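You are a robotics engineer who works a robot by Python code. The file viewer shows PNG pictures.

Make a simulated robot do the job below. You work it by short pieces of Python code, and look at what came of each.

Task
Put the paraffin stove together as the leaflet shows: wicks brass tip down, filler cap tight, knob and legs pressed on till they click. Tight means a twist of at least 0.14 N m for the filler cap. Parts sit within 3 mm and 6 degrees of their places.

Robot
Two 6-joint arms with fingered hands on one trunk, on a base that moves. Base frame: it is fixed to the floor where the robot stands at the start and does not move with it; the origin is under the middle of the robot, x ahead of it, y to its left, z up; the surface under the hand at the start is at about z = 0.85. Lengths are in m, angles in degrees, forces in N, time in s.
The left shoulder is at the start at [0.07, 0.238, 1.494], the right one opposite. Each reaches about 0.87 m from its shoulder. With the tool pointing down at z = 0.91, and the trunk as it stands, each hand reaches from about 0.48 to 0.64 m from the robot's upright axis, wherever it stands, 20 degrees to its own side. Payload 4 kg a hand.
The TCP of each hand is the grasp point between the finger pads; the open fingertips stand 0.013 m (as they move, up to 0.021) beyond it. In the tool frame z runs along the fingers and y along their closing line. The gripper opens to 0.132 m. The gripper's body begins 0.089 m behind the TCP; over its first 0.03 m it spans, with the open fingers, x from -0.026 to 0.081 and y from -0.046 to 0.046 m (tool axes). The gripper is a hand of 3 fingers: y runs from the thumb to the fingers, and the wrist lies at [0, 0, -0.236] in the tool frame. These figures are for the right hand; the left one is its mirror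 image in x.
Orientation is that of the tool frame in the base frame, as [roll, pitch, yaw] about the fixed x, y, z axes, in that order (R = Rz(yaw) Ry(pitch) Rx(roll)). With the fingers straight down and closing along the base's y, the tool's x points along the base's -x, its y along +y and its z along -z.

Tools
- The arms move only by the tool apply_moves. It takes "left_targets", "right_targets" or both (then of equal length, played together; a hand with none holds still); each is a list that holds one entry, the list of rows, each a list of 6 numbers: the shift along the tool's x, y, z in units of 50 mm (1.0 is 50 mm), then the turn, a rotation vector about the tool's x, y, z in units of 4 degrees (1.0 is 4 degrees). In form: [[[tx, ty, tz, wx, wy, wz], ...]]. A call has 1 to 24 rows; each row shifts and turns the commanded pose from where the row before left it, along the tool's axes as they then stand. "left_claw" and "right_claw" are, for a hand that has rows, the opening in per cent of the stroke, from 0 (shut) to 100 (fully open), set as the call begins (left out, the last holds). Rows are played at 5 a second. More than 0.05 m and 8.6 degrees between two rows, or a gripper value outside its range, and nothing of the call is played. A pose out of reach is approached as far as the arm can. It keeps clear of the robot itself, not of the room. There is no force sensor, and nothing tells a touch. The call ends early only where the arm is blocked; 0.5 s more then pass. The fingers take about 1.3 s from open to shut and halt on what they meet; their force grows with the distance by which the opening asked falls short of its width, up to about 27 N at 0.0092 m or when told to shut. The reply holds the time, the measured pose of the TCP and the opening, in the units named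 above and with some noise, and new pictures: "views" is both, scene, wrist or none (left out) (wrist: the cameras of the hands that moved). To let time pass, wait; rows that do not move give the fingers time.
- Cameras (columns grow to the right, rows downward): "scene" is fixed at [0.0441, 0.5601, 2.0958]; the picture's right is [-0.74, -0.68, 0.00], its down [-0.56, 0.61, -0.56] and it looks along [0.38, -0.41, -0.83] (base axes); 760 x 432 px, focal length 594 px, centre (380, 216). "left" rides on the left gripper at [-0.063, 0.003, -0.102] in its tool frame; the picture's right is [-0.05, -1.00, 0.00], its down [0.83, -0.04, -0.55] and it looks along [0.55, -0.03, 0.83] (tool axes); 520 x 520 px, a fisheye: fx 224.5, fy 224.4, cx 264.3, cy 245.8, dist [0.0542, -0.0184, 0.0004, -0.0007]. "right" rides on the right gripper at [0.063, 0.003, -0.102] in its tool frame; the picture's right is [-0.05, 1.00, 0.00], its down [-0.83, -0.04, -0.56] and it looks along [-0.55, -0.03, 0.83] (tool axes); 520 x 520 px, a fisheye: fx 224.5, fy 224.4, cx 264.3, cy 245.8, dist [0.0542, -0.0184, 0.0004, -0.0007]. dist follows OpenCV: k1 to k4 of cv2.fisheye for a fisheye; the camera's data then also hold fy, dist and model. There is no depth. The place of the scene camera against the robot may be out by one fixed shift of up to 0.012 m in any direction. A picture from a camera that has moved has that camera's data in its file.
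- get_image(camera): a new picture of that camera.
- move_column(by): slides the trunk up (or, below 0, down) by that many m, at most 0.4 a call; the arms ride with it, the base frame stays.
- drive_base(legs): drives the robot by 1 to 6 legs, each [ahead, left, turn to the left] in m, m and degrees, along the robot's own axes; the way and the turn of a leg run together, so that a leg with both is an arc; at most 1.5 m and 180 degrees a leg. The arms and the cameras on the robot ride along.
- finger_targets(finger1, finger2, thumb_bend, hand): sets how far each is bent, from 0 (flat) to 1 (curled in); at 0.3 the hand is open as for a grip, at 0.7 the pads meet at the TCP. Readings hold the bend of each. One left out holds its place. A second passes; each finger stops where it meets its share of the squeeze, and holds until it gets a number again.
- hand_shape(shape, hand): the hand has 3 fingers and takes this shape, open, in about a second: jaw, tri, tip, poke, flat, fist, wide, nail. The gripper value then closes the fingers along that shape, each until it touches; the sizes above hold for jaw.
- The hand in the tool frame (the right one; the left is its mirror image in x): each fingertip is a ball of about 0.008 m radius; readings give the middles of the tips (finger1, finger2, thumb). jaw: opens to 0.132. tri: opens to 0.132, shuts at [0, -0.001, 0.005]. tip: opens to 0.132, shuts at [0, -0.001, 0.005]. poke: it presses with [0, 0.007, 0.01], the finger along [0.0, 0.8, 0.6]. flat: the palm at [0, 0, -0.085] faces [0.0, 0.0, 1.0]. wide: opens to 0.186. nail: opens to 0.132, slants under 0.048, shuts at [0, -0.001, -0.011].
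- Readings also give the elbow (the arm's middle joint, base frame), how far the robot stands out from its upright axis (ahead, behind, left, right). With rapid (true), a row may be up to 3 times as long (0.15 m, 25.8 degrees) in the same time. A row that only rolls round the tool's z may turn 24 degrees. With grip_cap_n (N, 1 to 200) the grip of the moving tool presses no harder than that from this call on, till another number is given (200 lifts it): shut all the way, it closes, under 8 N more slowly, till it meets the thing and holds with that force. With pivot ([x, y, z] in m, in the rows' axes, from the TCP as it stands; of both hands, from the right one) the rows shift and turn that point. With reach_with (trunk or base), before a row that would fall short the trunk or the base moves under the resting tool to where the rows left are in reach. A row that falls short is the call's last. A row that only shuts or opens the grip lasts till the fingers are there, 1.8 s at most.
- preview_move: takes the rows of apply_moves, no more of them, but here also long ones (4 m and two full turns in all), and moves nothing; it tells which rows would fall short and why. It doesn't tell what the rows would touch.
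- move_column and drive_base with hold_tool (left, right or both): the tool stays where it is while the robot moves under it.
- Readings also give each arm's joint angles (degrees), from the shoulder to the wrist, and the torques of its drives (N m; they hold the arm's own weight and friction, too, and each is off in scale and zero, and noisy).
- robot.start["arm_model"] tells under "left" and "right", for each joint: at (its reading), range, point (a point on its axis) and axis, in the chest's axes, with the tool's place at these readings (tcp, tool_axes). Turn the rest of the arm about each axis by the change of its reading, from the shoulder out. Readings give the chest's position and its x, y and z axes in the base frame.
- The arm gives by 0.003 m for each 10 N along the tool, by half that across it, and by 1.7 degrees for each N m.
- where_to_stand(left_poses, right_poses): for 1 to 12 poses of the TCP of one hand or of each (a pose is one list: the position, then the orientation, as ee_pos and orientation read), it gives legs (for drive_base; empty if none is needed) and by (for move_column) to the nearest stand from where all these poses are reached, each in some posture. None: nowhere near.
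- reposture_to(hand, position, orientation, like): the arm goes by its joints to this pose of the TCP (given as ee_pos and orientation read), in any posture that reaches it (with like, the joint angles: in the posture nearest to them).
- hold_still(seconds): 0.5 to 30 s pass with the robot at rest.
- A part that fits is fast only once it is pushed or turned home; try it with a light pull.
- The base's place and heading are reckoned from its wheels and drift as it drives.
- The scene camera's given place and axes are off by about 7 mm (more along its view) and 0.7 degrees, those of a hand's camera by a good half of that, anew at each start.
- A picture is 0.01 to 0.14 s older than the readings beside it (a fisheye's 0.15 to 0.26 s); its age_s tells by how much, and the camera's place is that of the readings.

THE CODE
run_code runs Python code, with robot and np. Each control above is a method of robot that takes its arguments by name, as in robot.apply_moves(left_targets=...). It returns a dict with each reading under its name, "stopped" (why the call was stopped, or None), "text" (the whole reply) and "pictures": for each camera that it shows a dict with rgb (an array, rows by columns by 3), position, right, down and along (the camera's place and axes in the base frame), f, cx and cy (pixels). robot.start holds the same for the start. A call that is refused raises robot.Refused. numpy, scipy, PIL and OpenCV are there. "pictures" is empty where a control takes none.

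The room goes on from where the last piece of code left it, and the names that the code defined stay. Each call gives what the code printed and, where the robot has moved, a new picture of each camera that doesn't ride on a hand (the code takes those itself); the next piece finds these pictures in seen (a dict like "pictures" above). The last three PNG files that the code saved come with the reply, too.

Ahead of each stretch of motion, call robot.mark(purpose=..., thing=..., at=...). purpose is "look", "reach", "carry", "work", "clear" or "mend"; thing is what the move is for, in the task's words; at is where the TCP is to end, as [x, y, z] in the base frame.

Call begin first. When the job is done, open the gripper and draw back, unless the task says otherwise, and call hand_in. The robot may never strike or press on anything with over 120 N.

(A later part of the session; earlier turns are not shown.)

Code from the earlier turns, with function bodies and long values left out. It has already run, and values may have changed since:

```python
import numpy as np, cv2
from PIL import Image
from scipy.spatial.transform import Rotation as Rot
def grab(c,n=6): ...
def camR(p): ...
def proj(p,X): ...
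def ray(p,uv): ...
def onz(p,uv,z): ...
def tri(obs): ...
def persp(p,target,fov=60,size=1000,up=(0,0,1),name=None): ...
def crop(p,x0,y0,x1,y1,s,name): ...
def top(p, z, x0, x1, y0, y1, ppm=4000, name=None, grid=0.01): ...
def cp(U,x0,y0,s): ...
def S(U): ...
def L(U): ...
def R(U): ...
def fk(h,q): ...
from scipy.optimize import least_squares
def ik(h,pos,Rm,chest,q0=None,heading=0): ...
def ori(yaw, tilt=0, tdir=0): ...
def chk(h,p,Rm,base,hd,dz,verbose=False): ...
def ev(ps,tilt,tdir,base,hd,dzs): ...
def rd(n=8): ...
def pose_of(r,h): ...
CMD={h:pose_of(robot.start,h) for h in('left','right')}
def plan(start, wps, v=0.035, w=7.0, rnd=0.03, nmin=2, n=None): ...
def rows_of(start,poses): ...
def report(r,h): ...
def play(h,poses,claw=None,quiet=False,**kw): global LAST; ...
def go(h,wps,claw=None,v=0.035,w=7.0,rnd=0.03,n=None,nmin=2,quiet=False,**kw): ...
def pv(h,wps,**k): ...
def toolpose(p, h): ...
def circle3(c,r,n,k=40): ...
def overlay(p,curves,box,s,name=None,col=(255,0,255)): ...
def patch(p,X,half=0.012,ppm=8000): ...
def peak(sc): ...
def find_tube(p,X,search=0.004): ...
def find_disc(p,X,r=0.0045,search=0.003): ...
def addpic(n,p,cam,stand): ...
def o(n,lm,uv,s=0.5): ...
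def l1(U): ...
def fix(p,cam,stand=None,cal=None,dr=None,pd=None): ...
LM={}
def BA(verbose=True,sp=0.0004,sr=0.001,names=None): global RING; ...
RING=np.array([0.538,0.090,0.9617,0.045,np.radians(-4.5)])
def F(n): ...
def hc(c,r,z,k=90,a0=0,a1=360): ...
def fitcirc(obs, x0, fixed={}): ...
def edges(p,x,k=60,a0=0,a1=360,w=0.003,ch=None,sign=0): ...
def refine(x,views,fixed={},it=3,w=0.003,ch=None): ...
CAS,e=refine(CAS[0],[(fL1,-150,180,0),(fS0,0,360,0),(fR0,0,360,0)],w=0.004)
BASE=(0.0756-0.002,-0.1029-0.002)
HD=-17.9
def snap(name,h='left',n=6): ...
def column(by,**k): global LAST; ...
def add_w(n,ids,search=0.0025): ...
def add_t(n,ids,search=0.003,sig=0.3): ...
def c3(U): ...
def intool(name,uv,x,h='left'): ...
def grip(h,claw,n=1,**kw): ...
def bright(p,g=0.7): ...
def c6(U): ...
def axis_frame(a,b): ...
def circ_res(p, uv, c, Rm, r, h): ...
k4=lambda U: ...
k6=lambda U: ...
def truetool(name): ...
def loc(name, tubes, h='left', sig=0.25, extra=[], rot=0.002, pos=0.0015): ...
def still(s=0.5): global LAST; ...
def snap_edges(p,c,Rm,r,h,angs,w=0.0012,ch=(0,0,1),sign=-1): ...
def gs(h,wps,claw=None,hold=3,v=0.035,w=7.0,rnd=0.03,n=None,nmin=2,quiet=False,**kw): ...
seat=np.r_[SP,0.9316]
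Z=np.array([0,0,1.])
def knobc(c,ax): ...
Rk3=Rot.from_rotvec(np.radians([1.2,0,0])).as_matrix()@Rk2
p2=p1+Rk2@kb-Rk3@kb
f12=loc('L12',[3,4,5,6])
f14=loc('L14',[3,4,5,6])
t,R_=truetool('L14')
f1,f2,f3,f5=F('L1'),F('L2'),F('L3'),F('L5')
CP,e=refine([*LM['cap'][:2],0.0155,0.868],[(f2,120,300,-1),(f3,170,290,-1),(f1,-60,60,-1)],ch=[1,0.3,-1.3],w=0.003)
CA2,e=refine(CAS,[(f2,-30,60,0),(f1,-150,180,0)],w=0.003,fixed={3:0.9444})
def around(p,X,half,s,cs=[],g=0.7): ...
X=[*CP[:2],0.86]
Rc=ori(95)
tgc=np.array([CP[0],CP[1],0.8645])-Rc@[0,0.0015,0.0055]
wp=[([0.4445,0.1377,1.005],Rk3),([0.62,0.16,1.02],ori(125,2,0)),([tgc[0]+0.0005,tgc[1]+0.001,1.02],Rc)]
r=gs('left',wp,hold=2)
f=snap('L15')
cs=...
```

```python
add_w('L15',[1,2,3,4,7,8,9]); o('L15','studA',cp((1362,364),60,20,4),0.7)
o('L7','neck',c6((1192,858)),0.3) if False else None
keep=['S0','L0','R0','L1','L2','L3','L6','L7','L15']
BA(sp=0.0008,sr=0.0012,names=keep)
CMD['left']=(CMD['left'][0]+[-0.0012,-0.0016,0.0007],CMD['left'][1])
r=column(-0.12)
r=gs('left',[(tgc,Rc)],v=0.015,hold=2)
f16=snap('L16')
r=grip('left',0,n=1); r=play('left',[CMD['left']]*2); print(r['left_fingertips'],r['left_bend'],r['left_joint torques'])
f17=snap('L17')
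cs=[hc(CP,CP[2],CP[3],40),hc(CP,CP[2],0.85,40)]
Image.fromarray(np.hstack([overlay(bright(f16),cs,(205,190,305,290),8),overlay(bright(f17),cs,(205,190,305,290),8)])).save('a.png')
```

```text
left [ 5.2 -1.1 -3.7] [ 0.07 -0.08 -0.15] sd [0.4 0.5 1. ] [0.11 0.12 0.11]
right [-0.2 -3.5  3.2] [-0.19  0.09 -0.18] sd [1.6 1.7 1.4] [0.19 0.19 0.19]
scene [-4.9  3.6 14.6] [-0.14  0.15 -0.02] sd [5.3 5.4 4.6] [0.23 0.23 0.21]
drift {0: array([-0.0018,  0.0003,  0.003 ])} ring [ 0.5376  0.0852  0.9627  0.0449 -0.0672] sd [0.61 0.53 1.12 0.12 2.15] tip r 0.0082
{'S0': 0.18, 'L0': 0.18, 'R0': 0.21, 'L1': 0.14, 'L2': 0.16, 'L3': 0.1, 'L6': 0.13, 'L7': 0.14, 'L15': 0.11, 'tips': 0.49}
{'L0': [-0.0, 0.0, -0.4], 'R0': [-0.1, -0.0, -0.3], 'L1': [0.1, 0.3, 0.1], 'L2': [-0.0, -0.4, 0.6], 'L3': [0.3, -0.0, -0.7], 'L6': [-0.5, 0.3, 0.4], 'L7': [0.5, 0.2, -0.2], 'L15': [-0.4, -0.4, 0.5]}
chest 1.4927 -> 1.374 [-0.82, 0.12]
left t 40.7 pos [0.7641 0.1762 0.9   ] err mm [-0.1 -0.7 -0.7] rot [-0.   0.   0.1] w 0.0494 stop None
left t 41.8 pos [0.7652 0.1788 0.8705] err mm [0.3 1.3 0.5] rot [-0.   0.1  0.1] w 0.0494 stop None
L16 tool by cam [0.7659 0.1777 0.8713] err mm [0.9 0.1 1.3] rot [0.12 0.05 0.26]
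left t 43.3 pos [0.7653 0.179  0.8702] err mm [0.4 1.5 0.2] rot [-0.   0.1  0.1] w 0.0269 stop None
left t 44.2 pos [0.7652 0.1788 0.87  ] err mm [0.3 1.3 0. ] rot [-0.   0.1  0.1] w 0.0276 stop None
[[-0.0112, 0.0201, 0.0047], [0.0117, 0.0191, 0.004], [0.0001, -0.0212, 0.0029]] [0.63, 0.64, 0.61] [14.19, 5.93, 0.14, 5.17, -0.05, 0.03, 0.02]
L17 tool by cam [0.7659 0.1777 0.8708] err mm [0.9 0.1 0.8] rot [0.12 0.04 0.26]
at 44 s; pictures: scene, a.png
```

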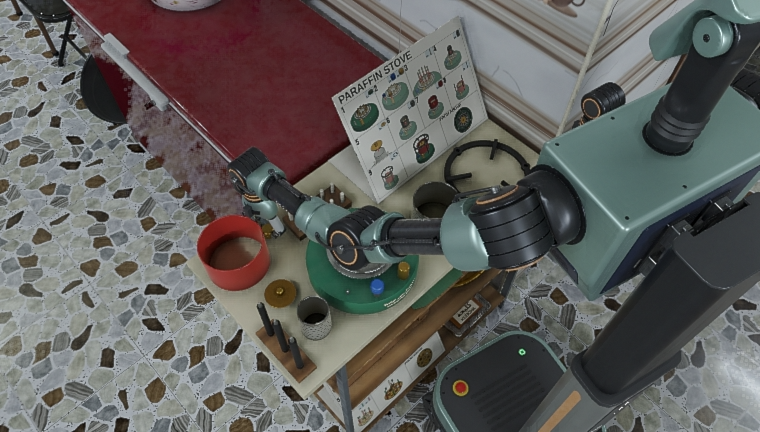

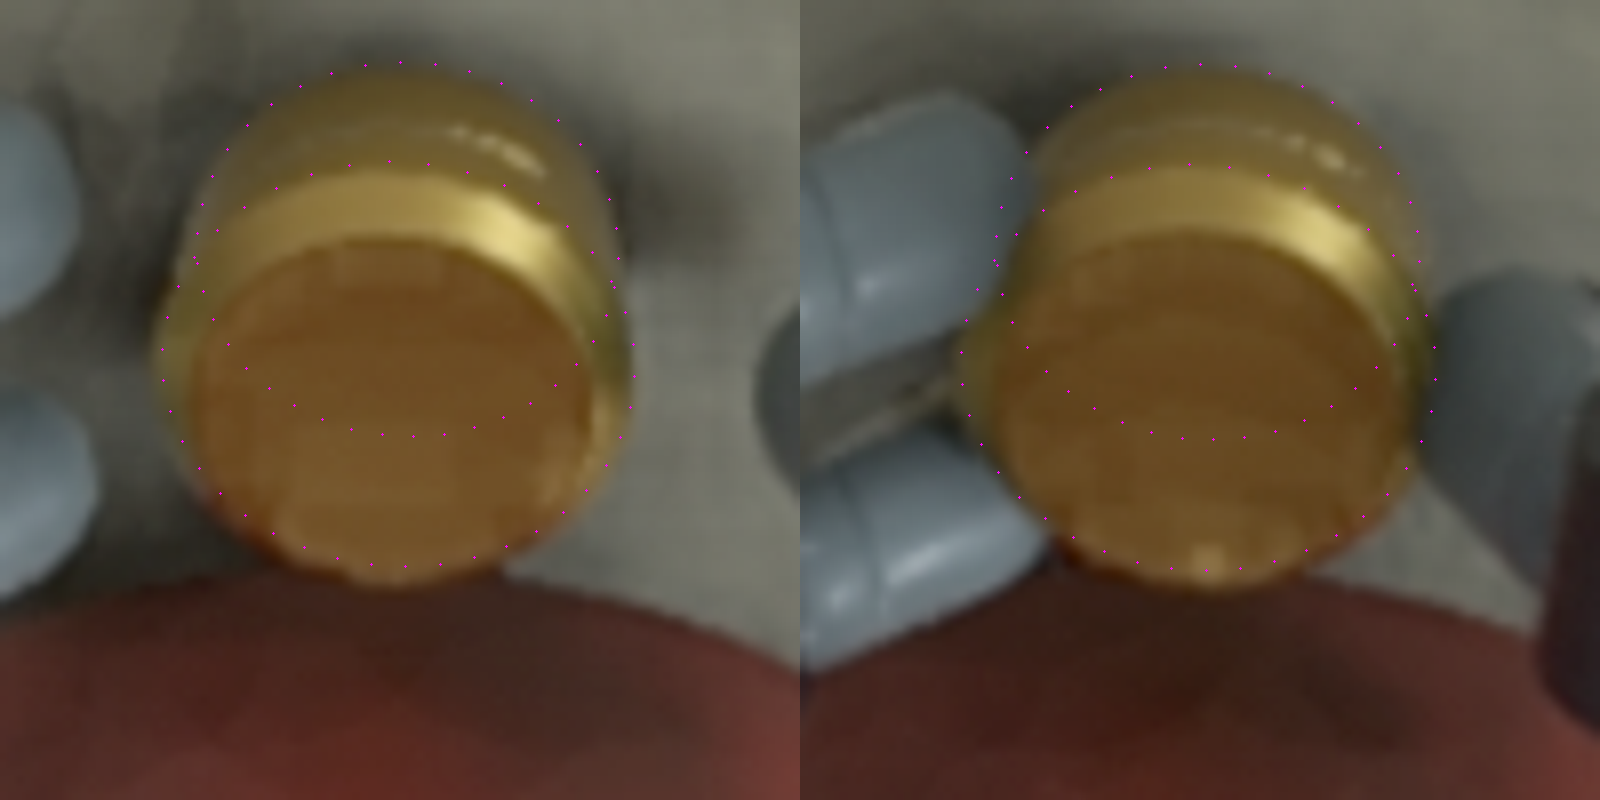

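```python
NK=LM['neck'].copy(); print(NK)
cb=np.array([0.0,0.0015,0.020]); Rn=ori(228)
robot.mark(purpose='carry',thing='filler cap',at=[NK[0],NK[1],0.96])
r=column(0.12)
tg=np.r_[NK[:2],NK[2]+0.008]-Rn@cb
wp=[([0.62,0.13,1.005],ori(155)),([tg[0]+0.012,tg[1]+0.003,1.003],ori(226)),(tg,Rn)]
pv('left',wp,w=8)
r=gs('left',wp,w=7.0,hold=3,rnd=0.02)
print(r['left_fingertips'],r['left_joint angles'],r['left_joint torques'])
f=snap('L18')
cs=[hc(LM['T%d'%i],0.007,RING[2],24) for i in range(10)]+[hc(NK,0.0115,NK[2],24),hc(NK,0.0115,0.905,24)]
_=overlay(f,cs,(100,20,460,330),4,'a.png')
Image.fromarray(np.hstack([overlay(bright(f17),[],(205,190,305,290),8),overlay(bright(f),[],(205,190,305,290),8)])).save('b.png')
```

```text
[0.4319 0.0642 0.945 ]
chest 1.374 -> 1.491 [-0.94, 0.0]
left t 46.2 pos [0.7648 0.1779 0.9893] err mm [-0.1  0.4 -0.7] rot [-0.   0.1  0.1] w 0.0275 stop None
every row is in reach
left fingertips at the last pose, as now bent (base frame): [[0.426, 0.086, 0.968], [0.413, 0.065, 0.97], [0.45, 0.049, 0.97]]
left t 51.6 pos [0.4339 0.0637 0.9769] err mm [-0.8  0.1 -0.1] rot [ 0.1 -0.1 -0.1] w 0.0269 stop None
left t 52.6 pos [0.4331 0.0627 0.9728] err mm [ 0.  -0.5 -0.2] rot [ 0.1 -0.1  0.1] w 0.0269 stop None
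[[-0.012, 0.0221, 0.0046], [0.0123, 0.0149, 0.0039], [0.0, -0.0216, 0.0037]] [-23.4, 9.7, 0.0, 122.8, 8.9, -98.9, 161.4] [1.58, 0.99, 0.18, 5.88, -0.14, -0.09, 0.07]
L18 tool by cam [0.4331 0.0632 0.9728] err mm [ 0.1 -0.1 -0.2] rot [0.05 0.04 0.17]
at 53 s; pictures: scene, a.png, b.png
```

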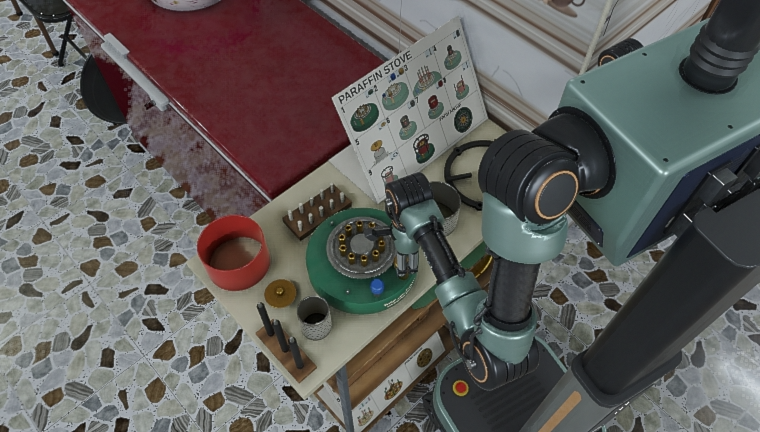

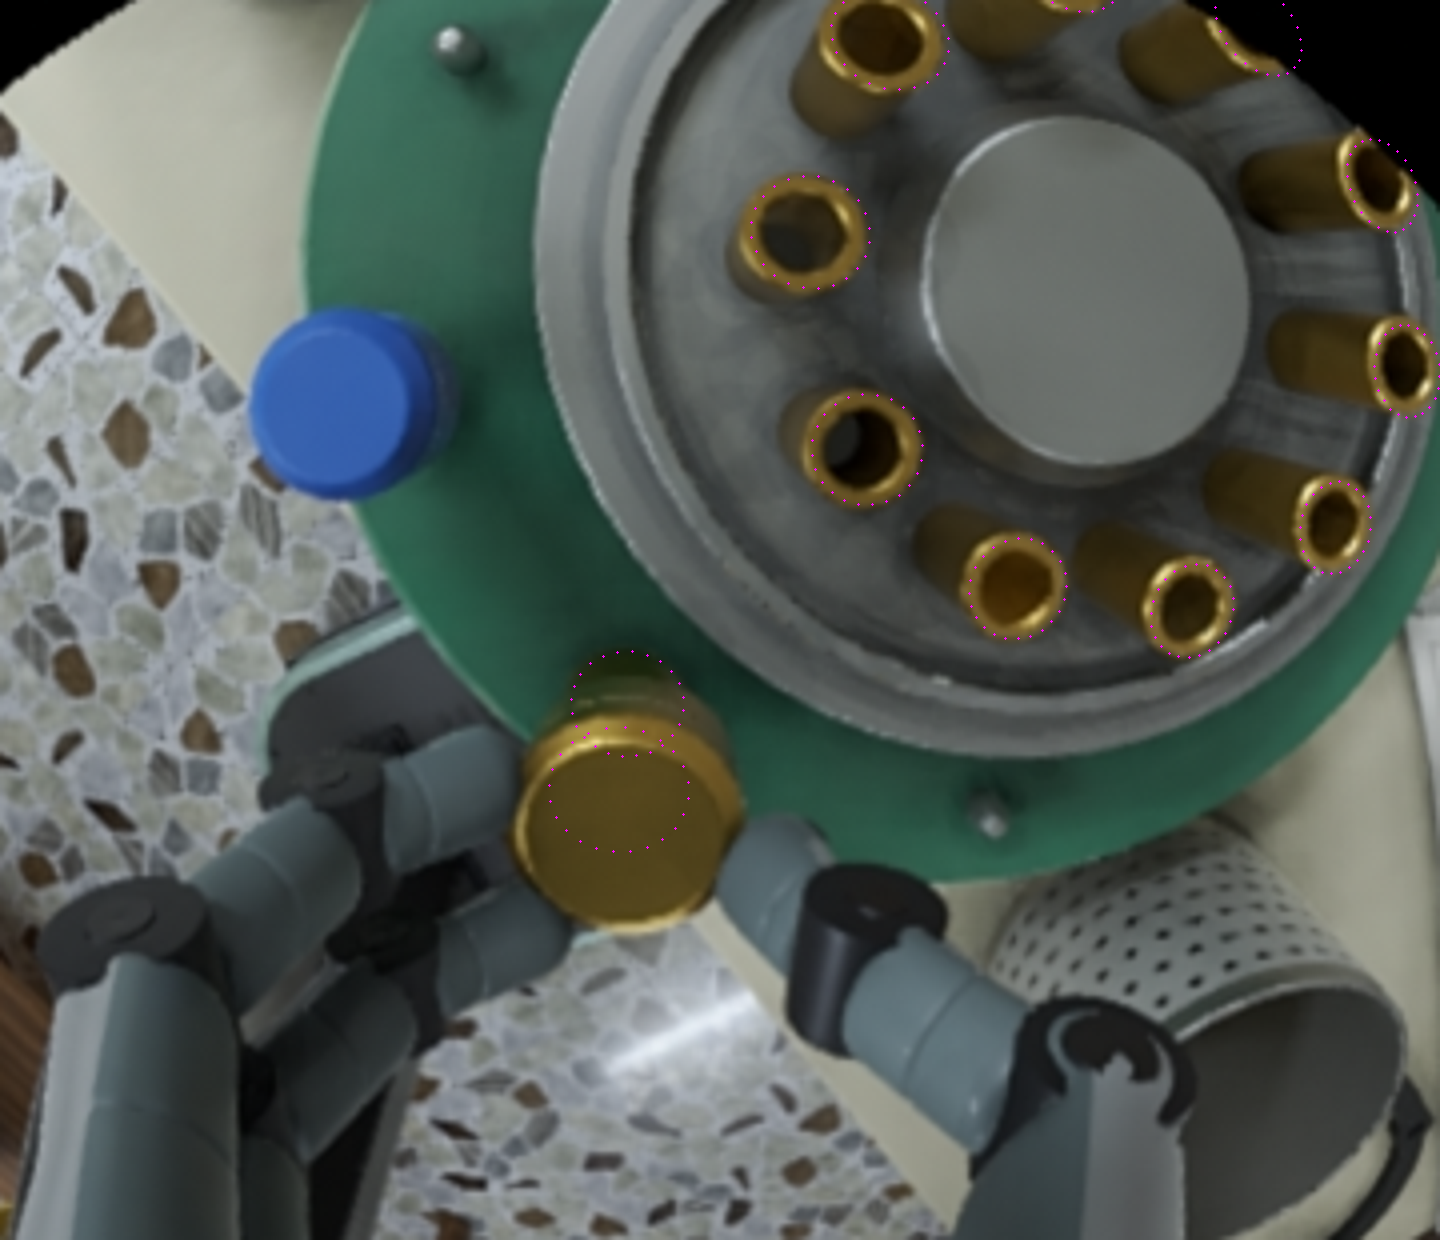

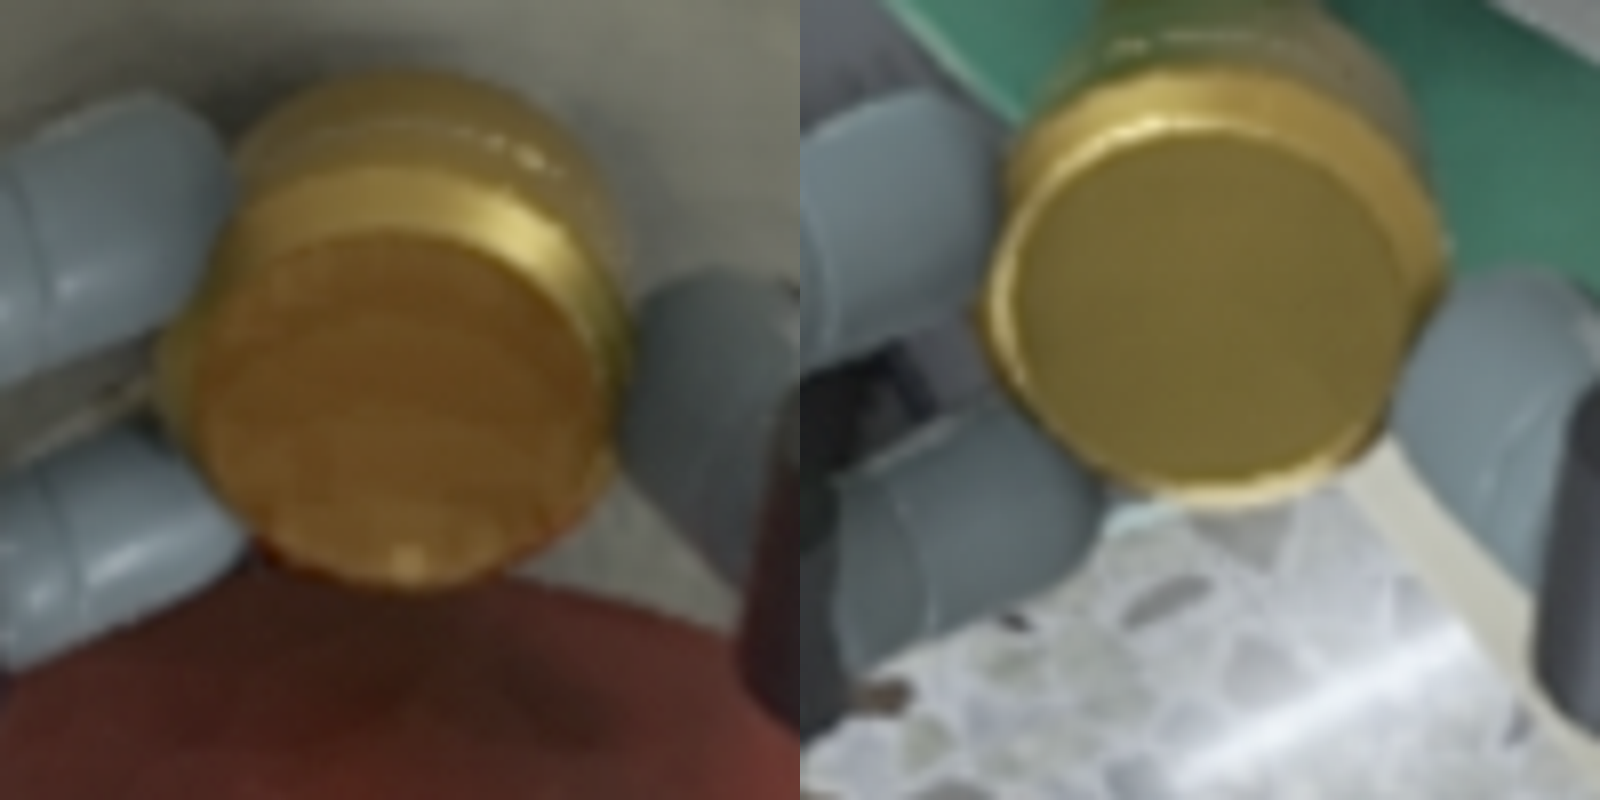

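```python
f18=loc('L18',[3,4,5,6,7,8,9])
q1=lambda U:cp(U,205,190,8); q2=lambda U:cp(np.array(U)-[800,0],205,190,8)
B0=[q1([(395,232),(260,285),(197,400),(590,400),(530,290),(240,515),(560,510)]),q1([(390,168),(250,215),(155,360),(632,350),(540,220)]),q1([(410,68),(290,108),(540,115)])]
B1=[q2([(1205,128),(1070,183),(1012,305),(1405,305),(1340,180),(1060,427),(1215,484),(1360,430)]),q2([(1215,68),(1070,115),(980,300),(1450,265),(1370,120)]),q2([(1410,110),(1050,90),(1340,20)])]
f17=F('L17')
def f(x):
    c=np.array([x[0],x[1],0.85]); I=np.eye(3); c7=x[7:10]; Rm=axis_frame(x[10],x[11])
    return np.r_[circ_res(f17,B0[0],c,I,x[2],x[3]),circ_res(f17,B0[1],c,I,x[4],x[5]),circ_res(f17,B0[2],c,I,x[6],0),
      circ_res(f18,B1[0],c7,Rm,x[2],x[3]),circ_res(f18,B1[1],c7,Rm,x[4],x[5]),circ_res(f18,B1[2],c7,Rm,x[6],0),(x[6]-x[4])*1000]
s=least_squares(f,[0.766,0.178,0.0135,0.022,0.0165,0.019,0.0165,0.434,0.068,0.953,0,0],x_scale=[.001]*10+[.03]*2); x=s.x; print(x[:7],x[7:10],np.degrees(x[10:]),np.round(s.fun,1))
print('sd',np.sqrt(np.diag(np.linalg.inv(s.jac.T@s.jac)))[7:]*0.25)
t,R_=truetool('L18'); cb=R_.T@(x[7:10]-t); ca=R_.T@axis_frame(*x[10:])[:,2]; print(cb,ca,t); CPP=x[:7]
def capc(c,ax): return [circle3(c+ax*CPP[3],CPP[2],ax),circle3(c+ax*CPP[5],CPP[4],ax),circle3(c,CPP[6],ax)]
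Image.fromarray(np.hstack([overlay(bright(f18),[],(205,170,305,270),8),overlay(bright(f18),capc(x[7:10],R_@ca),(205,170,305,270),8)])).save('b.png')
```

```text
L18 pose fix mm [ 0.8 -0.6  0.8] deg [ 0.08  0.06 -0.42] res px [0.28 0.47 0.31 0.43 0.18 0.11 0.26]
[0.7665 0.1776 0.0136 0.023  0.0166 0.0192 0.0162] [0.4372 0.0661 0.9484] [-2.5102  0.6521] [ 0.6 -0.2 -0.2 -0.2 -0.1  0.1  0.1  0.3 -0.1  0.3  0.  -0.2  0.2 -0.5  0.1  0.2 -0.2  0.  -0.3 -0.1  0.4 -0.2  0.   0.  -0.3  0.   0.1  0.3 -0.3 -0.2  0.4
 -0.4]
sd [0.0005 0.0006 0.0008 0.0138 0.0114]
[-0.0047 -0.0007  0.0251] [-0.0406  0.0237 -0.9989] [0.4335 0.063  0.9735]
at 53 s; pictures: b.png
```

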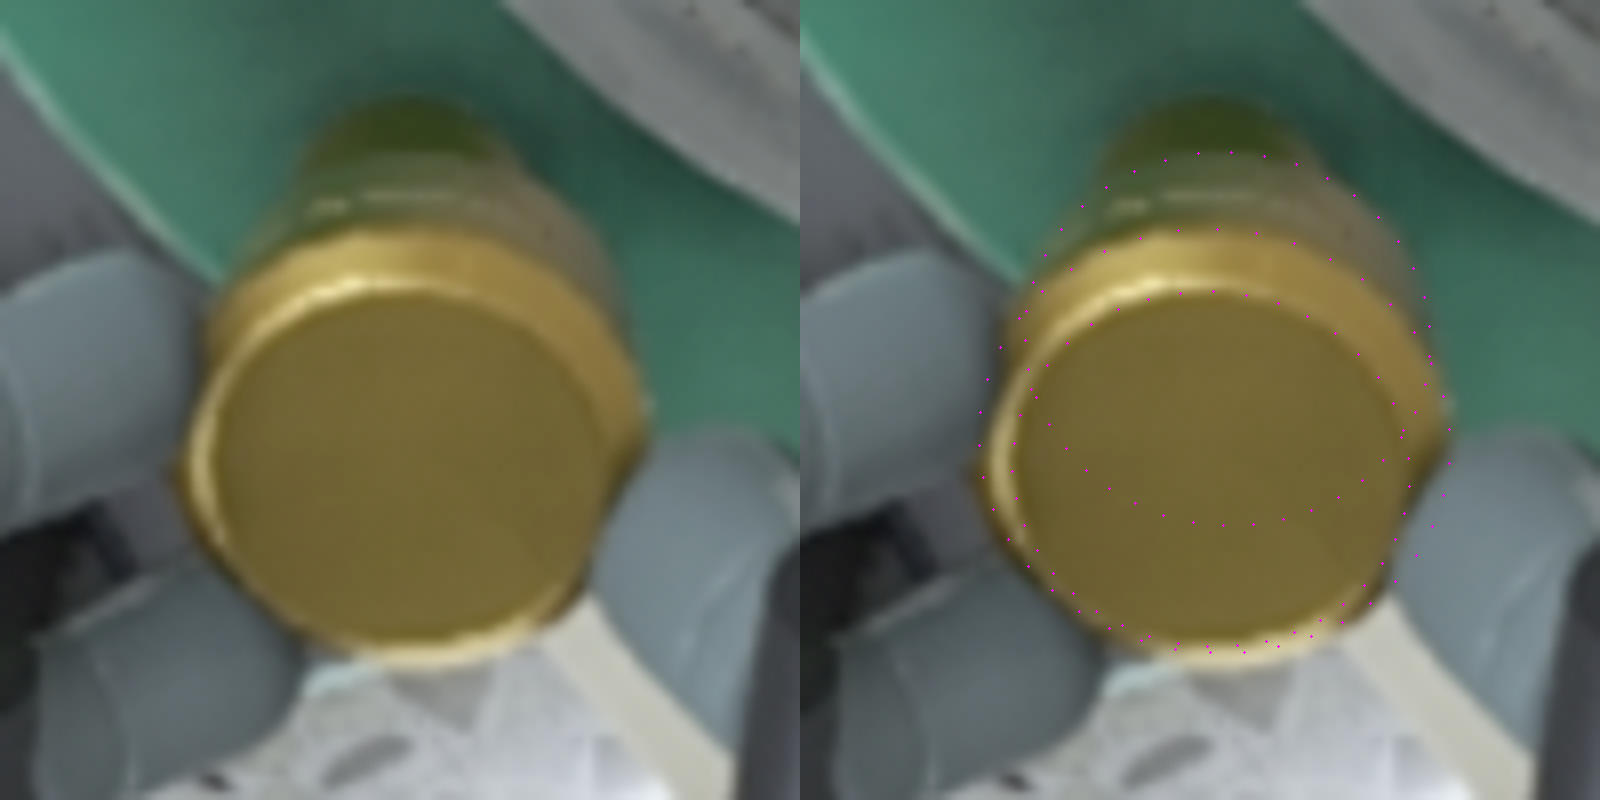

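```python
p0=CMD['left'][0].copy(); d=np.r_[NK[:2]-x[7:9],0]+[0.0002,0.0002,0]
Rn2=Rot.from_rotvec(np.radians([1.5,-0.4,0])).as_matrix()@Rn
sh=Rn@cb-Rn2@cb
r=gs('left',[(p0+d+sh,Rn2),(p0+d+sh+[0,0,-0.012],None)],v=0.004,rnd=0.001,hold=3)
print(r['left_fingertips'],r['left_joint torques'])
snap('L19'); f19=loc('L19',[4,5,6,7,8]); t,R_=truetool('L19'); print(t,t+R_@cb)
Image.fromarray(np.hstack([overlay(bright(f19),[],(205,170,305,280),8),overlay(bright(f19),capc(np.r_[NK[:2],(t+R_@cb)[2]],Z),(205,170,305,280),8)])).save('b.png')
```

```text
left t 54.6 pos [0.427  0.0599 0.9624] err mm [-0.9 -0.9  1.5] rot [-0.1 -0.2  0.1] w 0.0267 stop None
[[-0.0127, 0.0208, 0.0054], [0.0118, 0.014, 0.0035], [0.0, -0.0216, 0.0037]] [1.77, 2.29, -0.07, 5.74, -0.79, 0.12, 0.08]
L19 tool by cam [0.4287 0.0605 0.9613] err mm [ 0.8 -0.3  0.4] rot [-0.23 -0.09  0.08]
L19 pose fix mm [-0.7 -0.7  1.1] deg [ 0.06  0.06 -0.  ] res px [0.63 0.34 0.41 0.11 0.39]
[0.4278 0.06   0.9624] [0.4317 0.0636 0.9374]
at 55 s; pictures: scene, b.png
```

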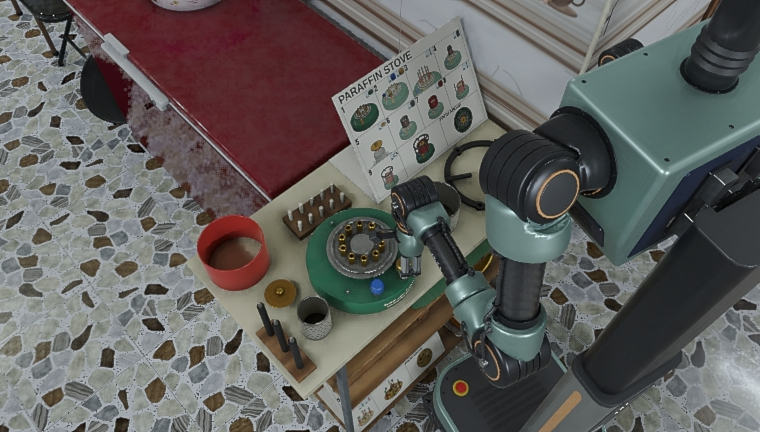

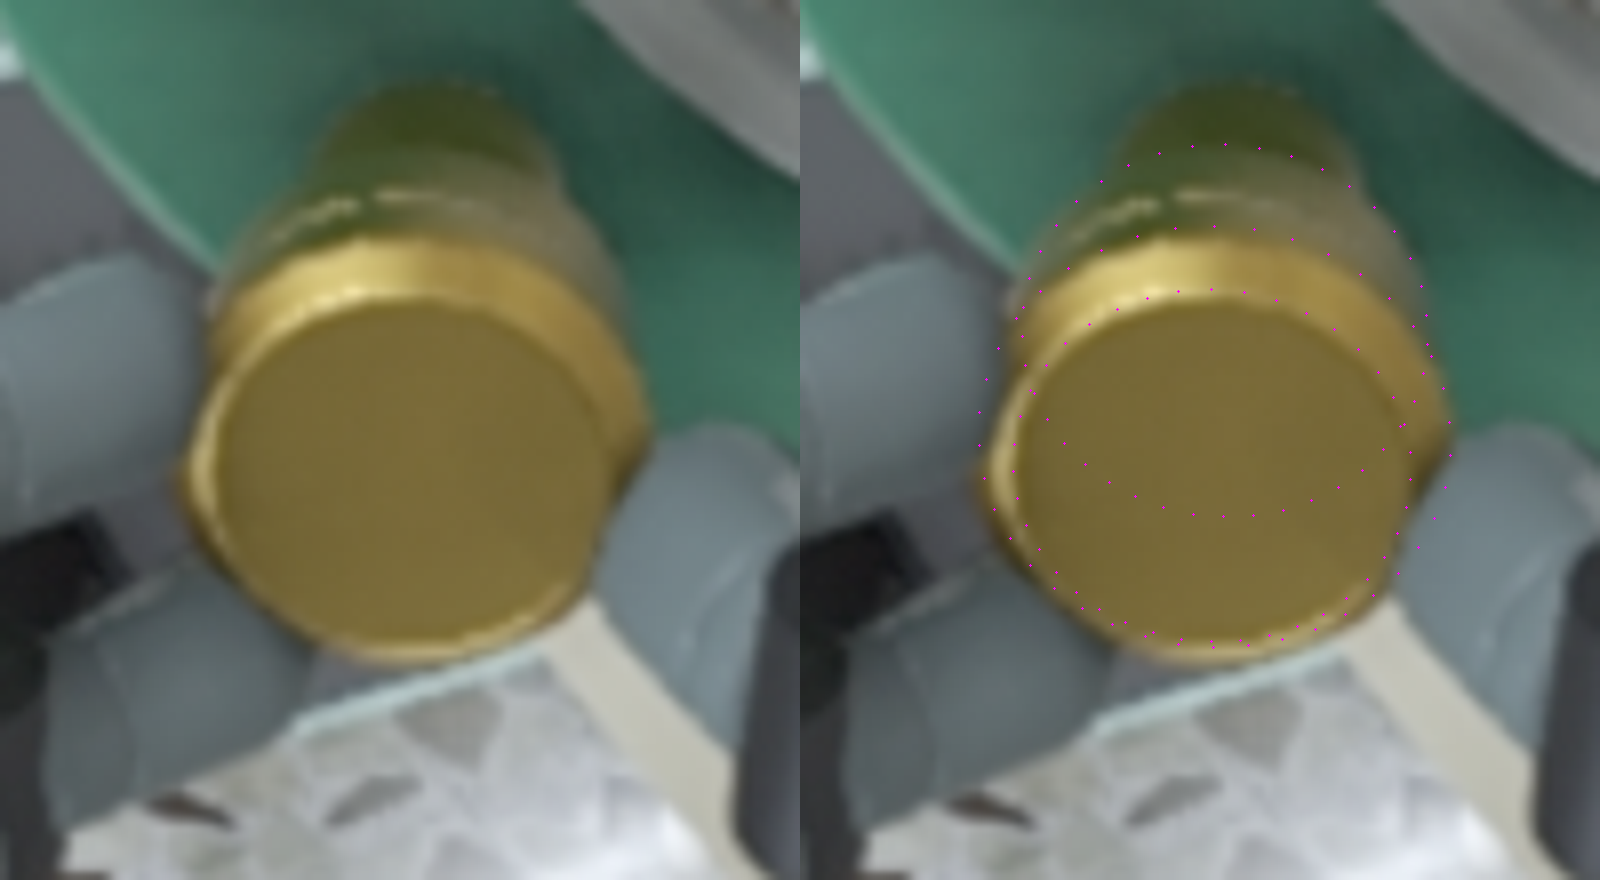

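```python
cb0=np.array([0,0.0010,0.0045])
tg=np.r_[NK[:2],0.9495]-Rn@cb0
robot.mark(purpose='reach',thing='filler cap',at=tg.tolist())
ps=[CMD['left']]*2+plan(CMD['left'],[(np.r_[tg[:2],CMD['left'][0][2]-0.001],Rn),(tg,Rn)],n=4,rnd=0.003); ps+=[ps[-1]]*2
r=play('left',ps,claw=34)
print(r['left_fingertips'],r['left_joint torques'])
snap('L20'); f20=loc('L20',[4,5,6,7,8]); t,R_=truetool('L20'); print(t)
Image.fromarray(np.hstack([overlay(bright(f20),[],(205,185,305,295),8),overlay(bright(f20),capc(np.r_[NK[:2],0.9374],Z),(205,185,305,295),8)])).save('b.png')
```

```text
left t 57.2 pos [0.4338 0.0637 0.9534] err mm [ 1.1  0.2 -0.6] rot [ 0.  -0.1  0.1] w 0.047 stop None
[[-0.012, 0.0303, 0.0049], [0.0116, 0.0311, 0.0044], [0.0002, -0.0323, 0.0041]] [1.45, 1.13, 0.22, 5.8, -0.06, -0.03, 0.02]
L20 tool by cam [0.4328 0.0631 0.955 ] err mm [ 0.1 -0.4  1. ] rot [-0.04  0.05  0.18]
L20 pose fix mm [ 0.   0.1 -0.5] deg [ 0.07  0.04 -0.07] res px [0.41 0.2  0.59 0.02 0.21]
[0.4327 0.0634 0.9544]
at 57 s; pictures: scene, b.png
```

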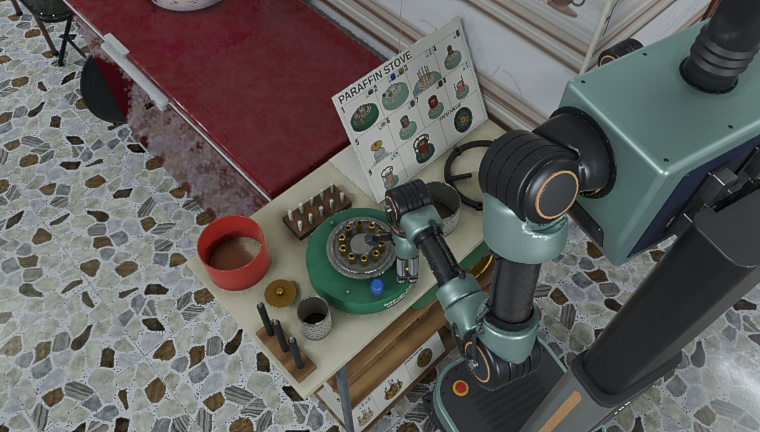

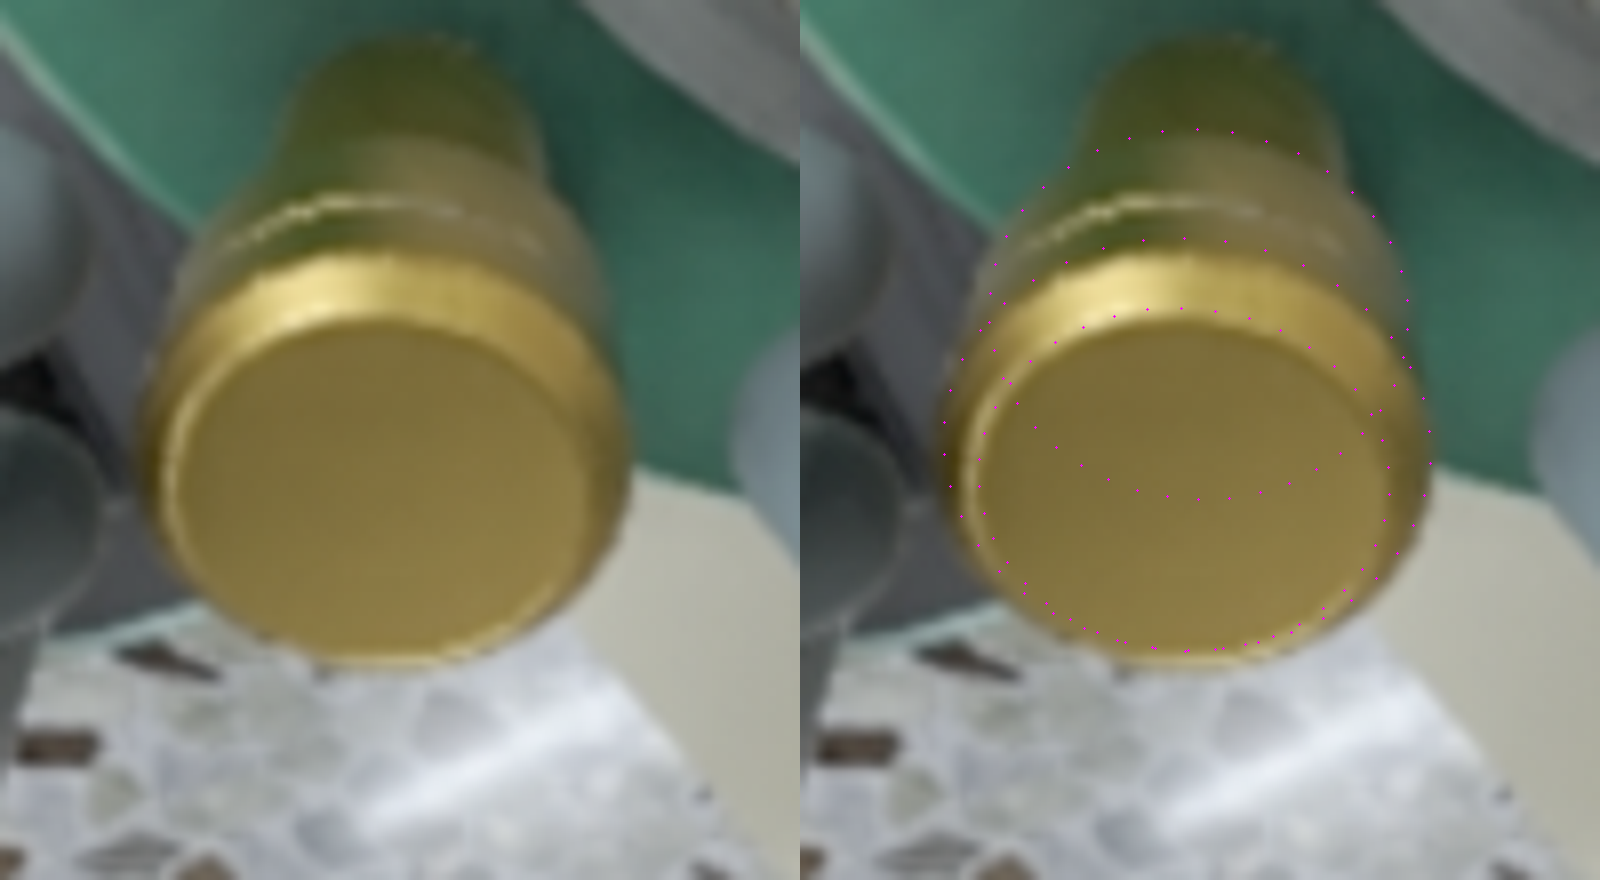

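```python
robot.mark(purpose='work',thing='filler cap',at=[NK[0],NK[1],0.951])
pc=np.r_[NK[:2],CMD['left'][0][2]]
r=play('left',[(np.r_[pc[:2],pc[2]],Rn)]*4,claw=0,grip_cap_n=14)
print(r['left_fingertips'],r['left_joint torques'])
YAW=228.
def roll(deg,n,dz=0.0):
    global YAW
    ps=[]; p=CMD['left'][0]+[0,0,dz]
    if dz: ps.append((p,CMD['left'][1]))
    for i in range(n): YAW-=deg/n; ps.append((p,ori(YAW)))
    r=play('left',ps); print('   yaw',YAW,'q7',r['left_joint angles'][6],'tq',r['left_joint torques'],r['left_fingertips']); return r
r=roll(90,5,-0.0015)
if abs(r['left_joint torques'][6])<0.15: r=roll(90,5,-0.0007)
f=snap('L21')
cs=[hc(LM['T%d'%i],0.007,RING[2],24) for i in range(10)]+capc(np.r_[NK[:2],0.9374],Z)
_=overlay(bright(f),cs,(100,120,460,400),4,'a.png')
```

```text
left t 58.5 pos [0.4319 0.0637 0.9536] err mm [-0.  -0.5 -0.4] rot [ 0.  -0.1  0.1] w 0.0285 stop None
[[-0.0118, 0.0223, 0.0055], [0.0124, 0.0211, 0.0051], [0.0004, -0.0241, 0.0034]] [1.75, 1.53, 0.2, 5.87, 0.03, 0.11, 0.04]
left t 60.2 pos [0.4316 0.0626 0.952 ] err mm [-0.3 -1.6 -0.5] rot [ 0.  -0.3 -0.1] w 0.0276 stop None
   yaw 138.0 q7 70.5 tq [2.0, 1.69, -0.06, 6.09, -0.59, -0.01, -0.06] [[-0.0119, 0.0202, 0.0049], [0.0122, 0.0189, 0.0047], [0.0, -0.0217, 0.0032]]
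left t 62.0 pos [0.4308 0.0619 0.9511] err mm [-1.1 -2.3 -0.7] rot [ 0.   0.  -0.2] w 0.0277 stop None
   yaw 48.0 q7 -19.8 tq [3.56, 1.85, 0.28, 6.19, -0.17, 0.39, 0.0] [[-0.0118, 0.0192, 0.005], [0.0123, 0.0197, 0.0041], [0.0, -0.0217, 0.0032]]
L21 tool by cam [0.4311 0.0645 0.9508] err mm [-0.9  0.3 -1. ] rot [-0.08 -0.08 -0.33]
at 62 s; pictures: scene, a.png
```

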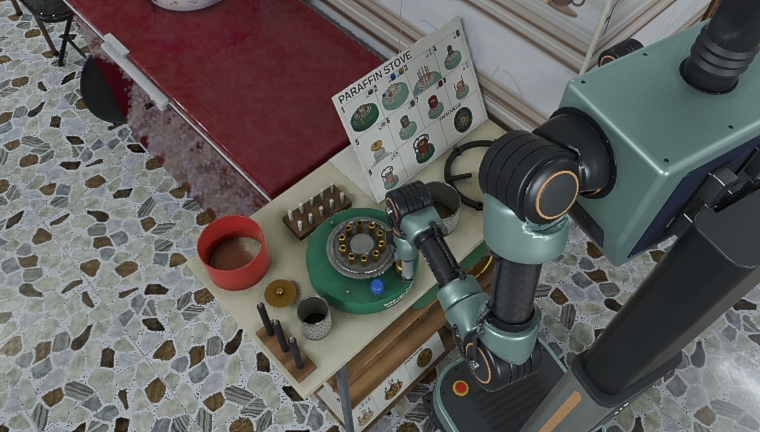

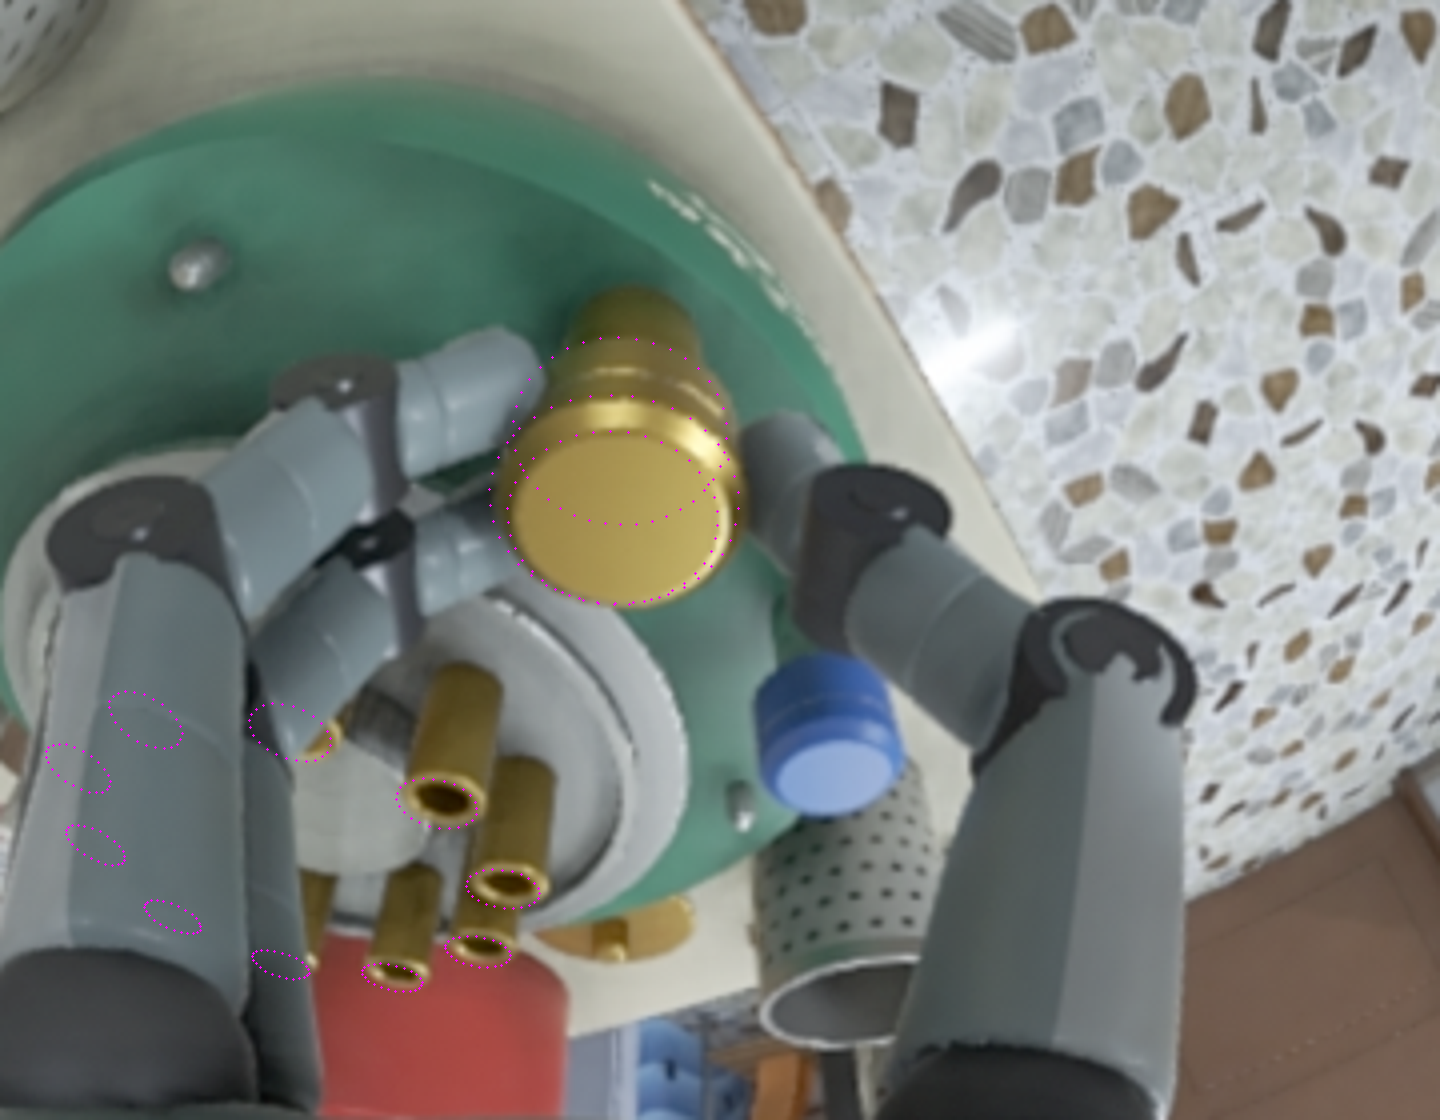

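```python
r=roll(60,4,-0.0008)
while abs(r['left_joint torques'][6])<0.13 and r['left_joint angles'][6]>-145:
    r=roll(min(28,r['left_joint angles'][6]+166),2)
f=snap('L22')
cs=[hc(LM['T%d'%i],0.007,RING[2],24) for i in range(10)]+capc(np.r_[NK[:2],0.935],Z)
_=overlay(bright(f),cs,(100,120,460,400),4,'a.png')
```

```text
left t 63.3 pos [0.4315 0.0645 0.9503] err mm [-0.4  0.3 -0.7] rot [ 0.  -0.   0.1] w 0.0278 stop None
   yaw -12.0 q7 -79.3 tq [2.96, 1.24, 0.23, 6.17, -0.36, 0.87, 0.02] [[-0.0118, 0.0192, 0.005], [0.0123, 0.0197, 0.0041], [0.0, -0.0217, 0.0032]]
left t 64.1 pos [0.4318 0.0648 0.9503] err mm [-0.1  0.6 -0.7] rot [-0.1  0.3 -0.3] w 0.0277 stop None
   yaw -40.0 q7 -107.7 tq [3.58, 1.96, 0.25, 6.15, -0.03, 0.47, -0.04] [[-0.0118, 0.0192, 0.005], [0.0123, 0.0197, 0.0041], [0.0, -0.0217, 0.0032]]
left t 64.8 pos [0.4313 0.0652 0.9507] err mm [-0.6  1.  -0.3] rot [-0.3  0.1 -0.2] w 0.0278 stop None
   yaw -68.0 q7 -135.6 tq [3.2, 0.69, -0.12, 6.07, 0.29, 0.36, 0.03] [[-0.0118, 0.0192, 0.005], [0.0123, 0.0197, 0.0041], [0.0, -0.0217, 0.0032]]
left t 65.8 pos [0.4316 0.0649 0.9506] err mm [-0.3  0.7 -0.4] rot [ 0.   0.2 -0.2] w 0.0278 stop None
   yaw -96.0 q7 -163.8 tq [2.88, 0.18, 0.11, 6.11, 0.42, 0.25, -0.01] [[-0.0118, 0.0192, 0.005], [0.0123, 0.0197, 0.0041], [0.0, -0.0217, 0.0032]]
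L22 tool by cam [0.4314 0.0656 0.9515] err mm [-0.6  1.4  0.5] rot [-0.06  0.2  -0.35]
at 66 s; pictures: scene, a.png
```

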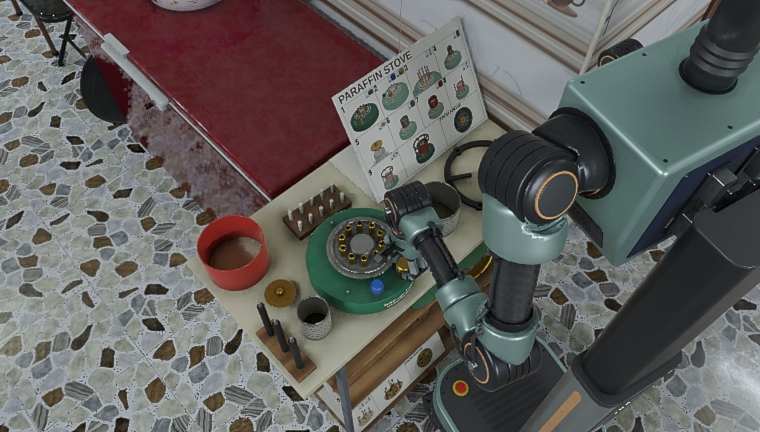

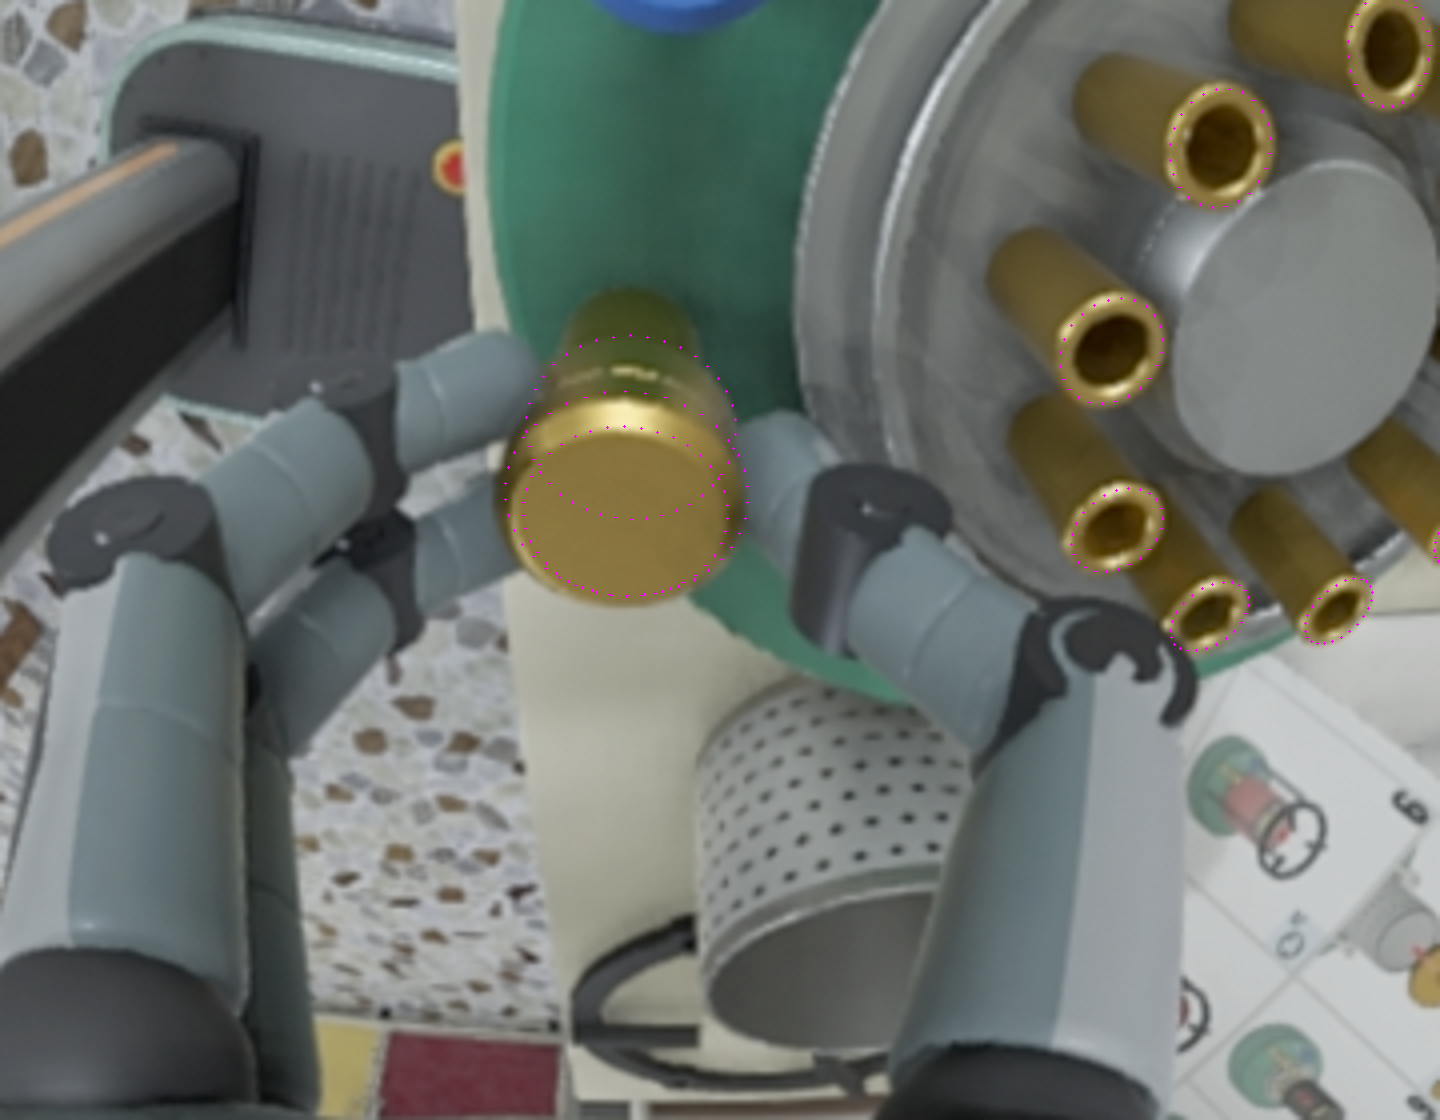

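```python
r=play('left',[(CMD['left'][0]+[0,0,0.0005],CMD['left'][1])]*2,claw=30)
print(r['left_fingertips'],r['left_joint torques'])
ps=[]
for i in range(13): YAW+=23; ps.append((CMD['left'][0],ori(YAW)))
r=play('left',ps+[ps[-1]]*2); print(YAW,r['left_joint angles'],r['left_joint torques'])
snap('L23'); f23=loc('L23',[4,5,6,7]); t,R_=truetool('L23'); print(t)
Image.fromarray(np.hstack([overlay(bright(f23),[],(205,185,305,295),8),overlay(bright(f23),capc(np.r_[NK[:2],0.9355],Z),(205,185,305,295),8)])).save('b.png')
```

```text
left t 67.1 pos [0.4326 0.0636 0.9516] err mm [ 0.7 -0.6  0.1] rot [ 0.   0.1 -0.2] w 0.0396 stop None
[[-0.0117, 0.0269, 0.0057], [0.0119, 0.0268, 0.0051], [-0.0002, -0.0286, 0.0036]] [1.61, 2.05, 0.17, 5.4, -0.01, -0.1, 0.02]
left t 70.2 pos [0.4318 0.0647 0.9514] err mm [-0.1  0.5 -0.1] rot [-0.1  0.2  0.2] w 0.0383 stop None
203.0 [-23.8, 9.5, 0.0, 119.1, 8.9, -95.0, 135.8] [1.69, 1.14, 0.24, 5.8, -0.18, -0.1, 0.02]
L23 tool by cam [0.4305 0.0649 0.9518] err mm [-1.5  0.7  0.3] rot [-0.22  0.29  0.1 ]
L23 pose fix mm [ 1.9 -0.6  0.1] deg [ 0.01 -0.01 -0.21] res px [0.56 0.14 0.23 0.11]
[0.4323 0.0646 0.9519]
at 70 s; pictures: scene, b.png
```

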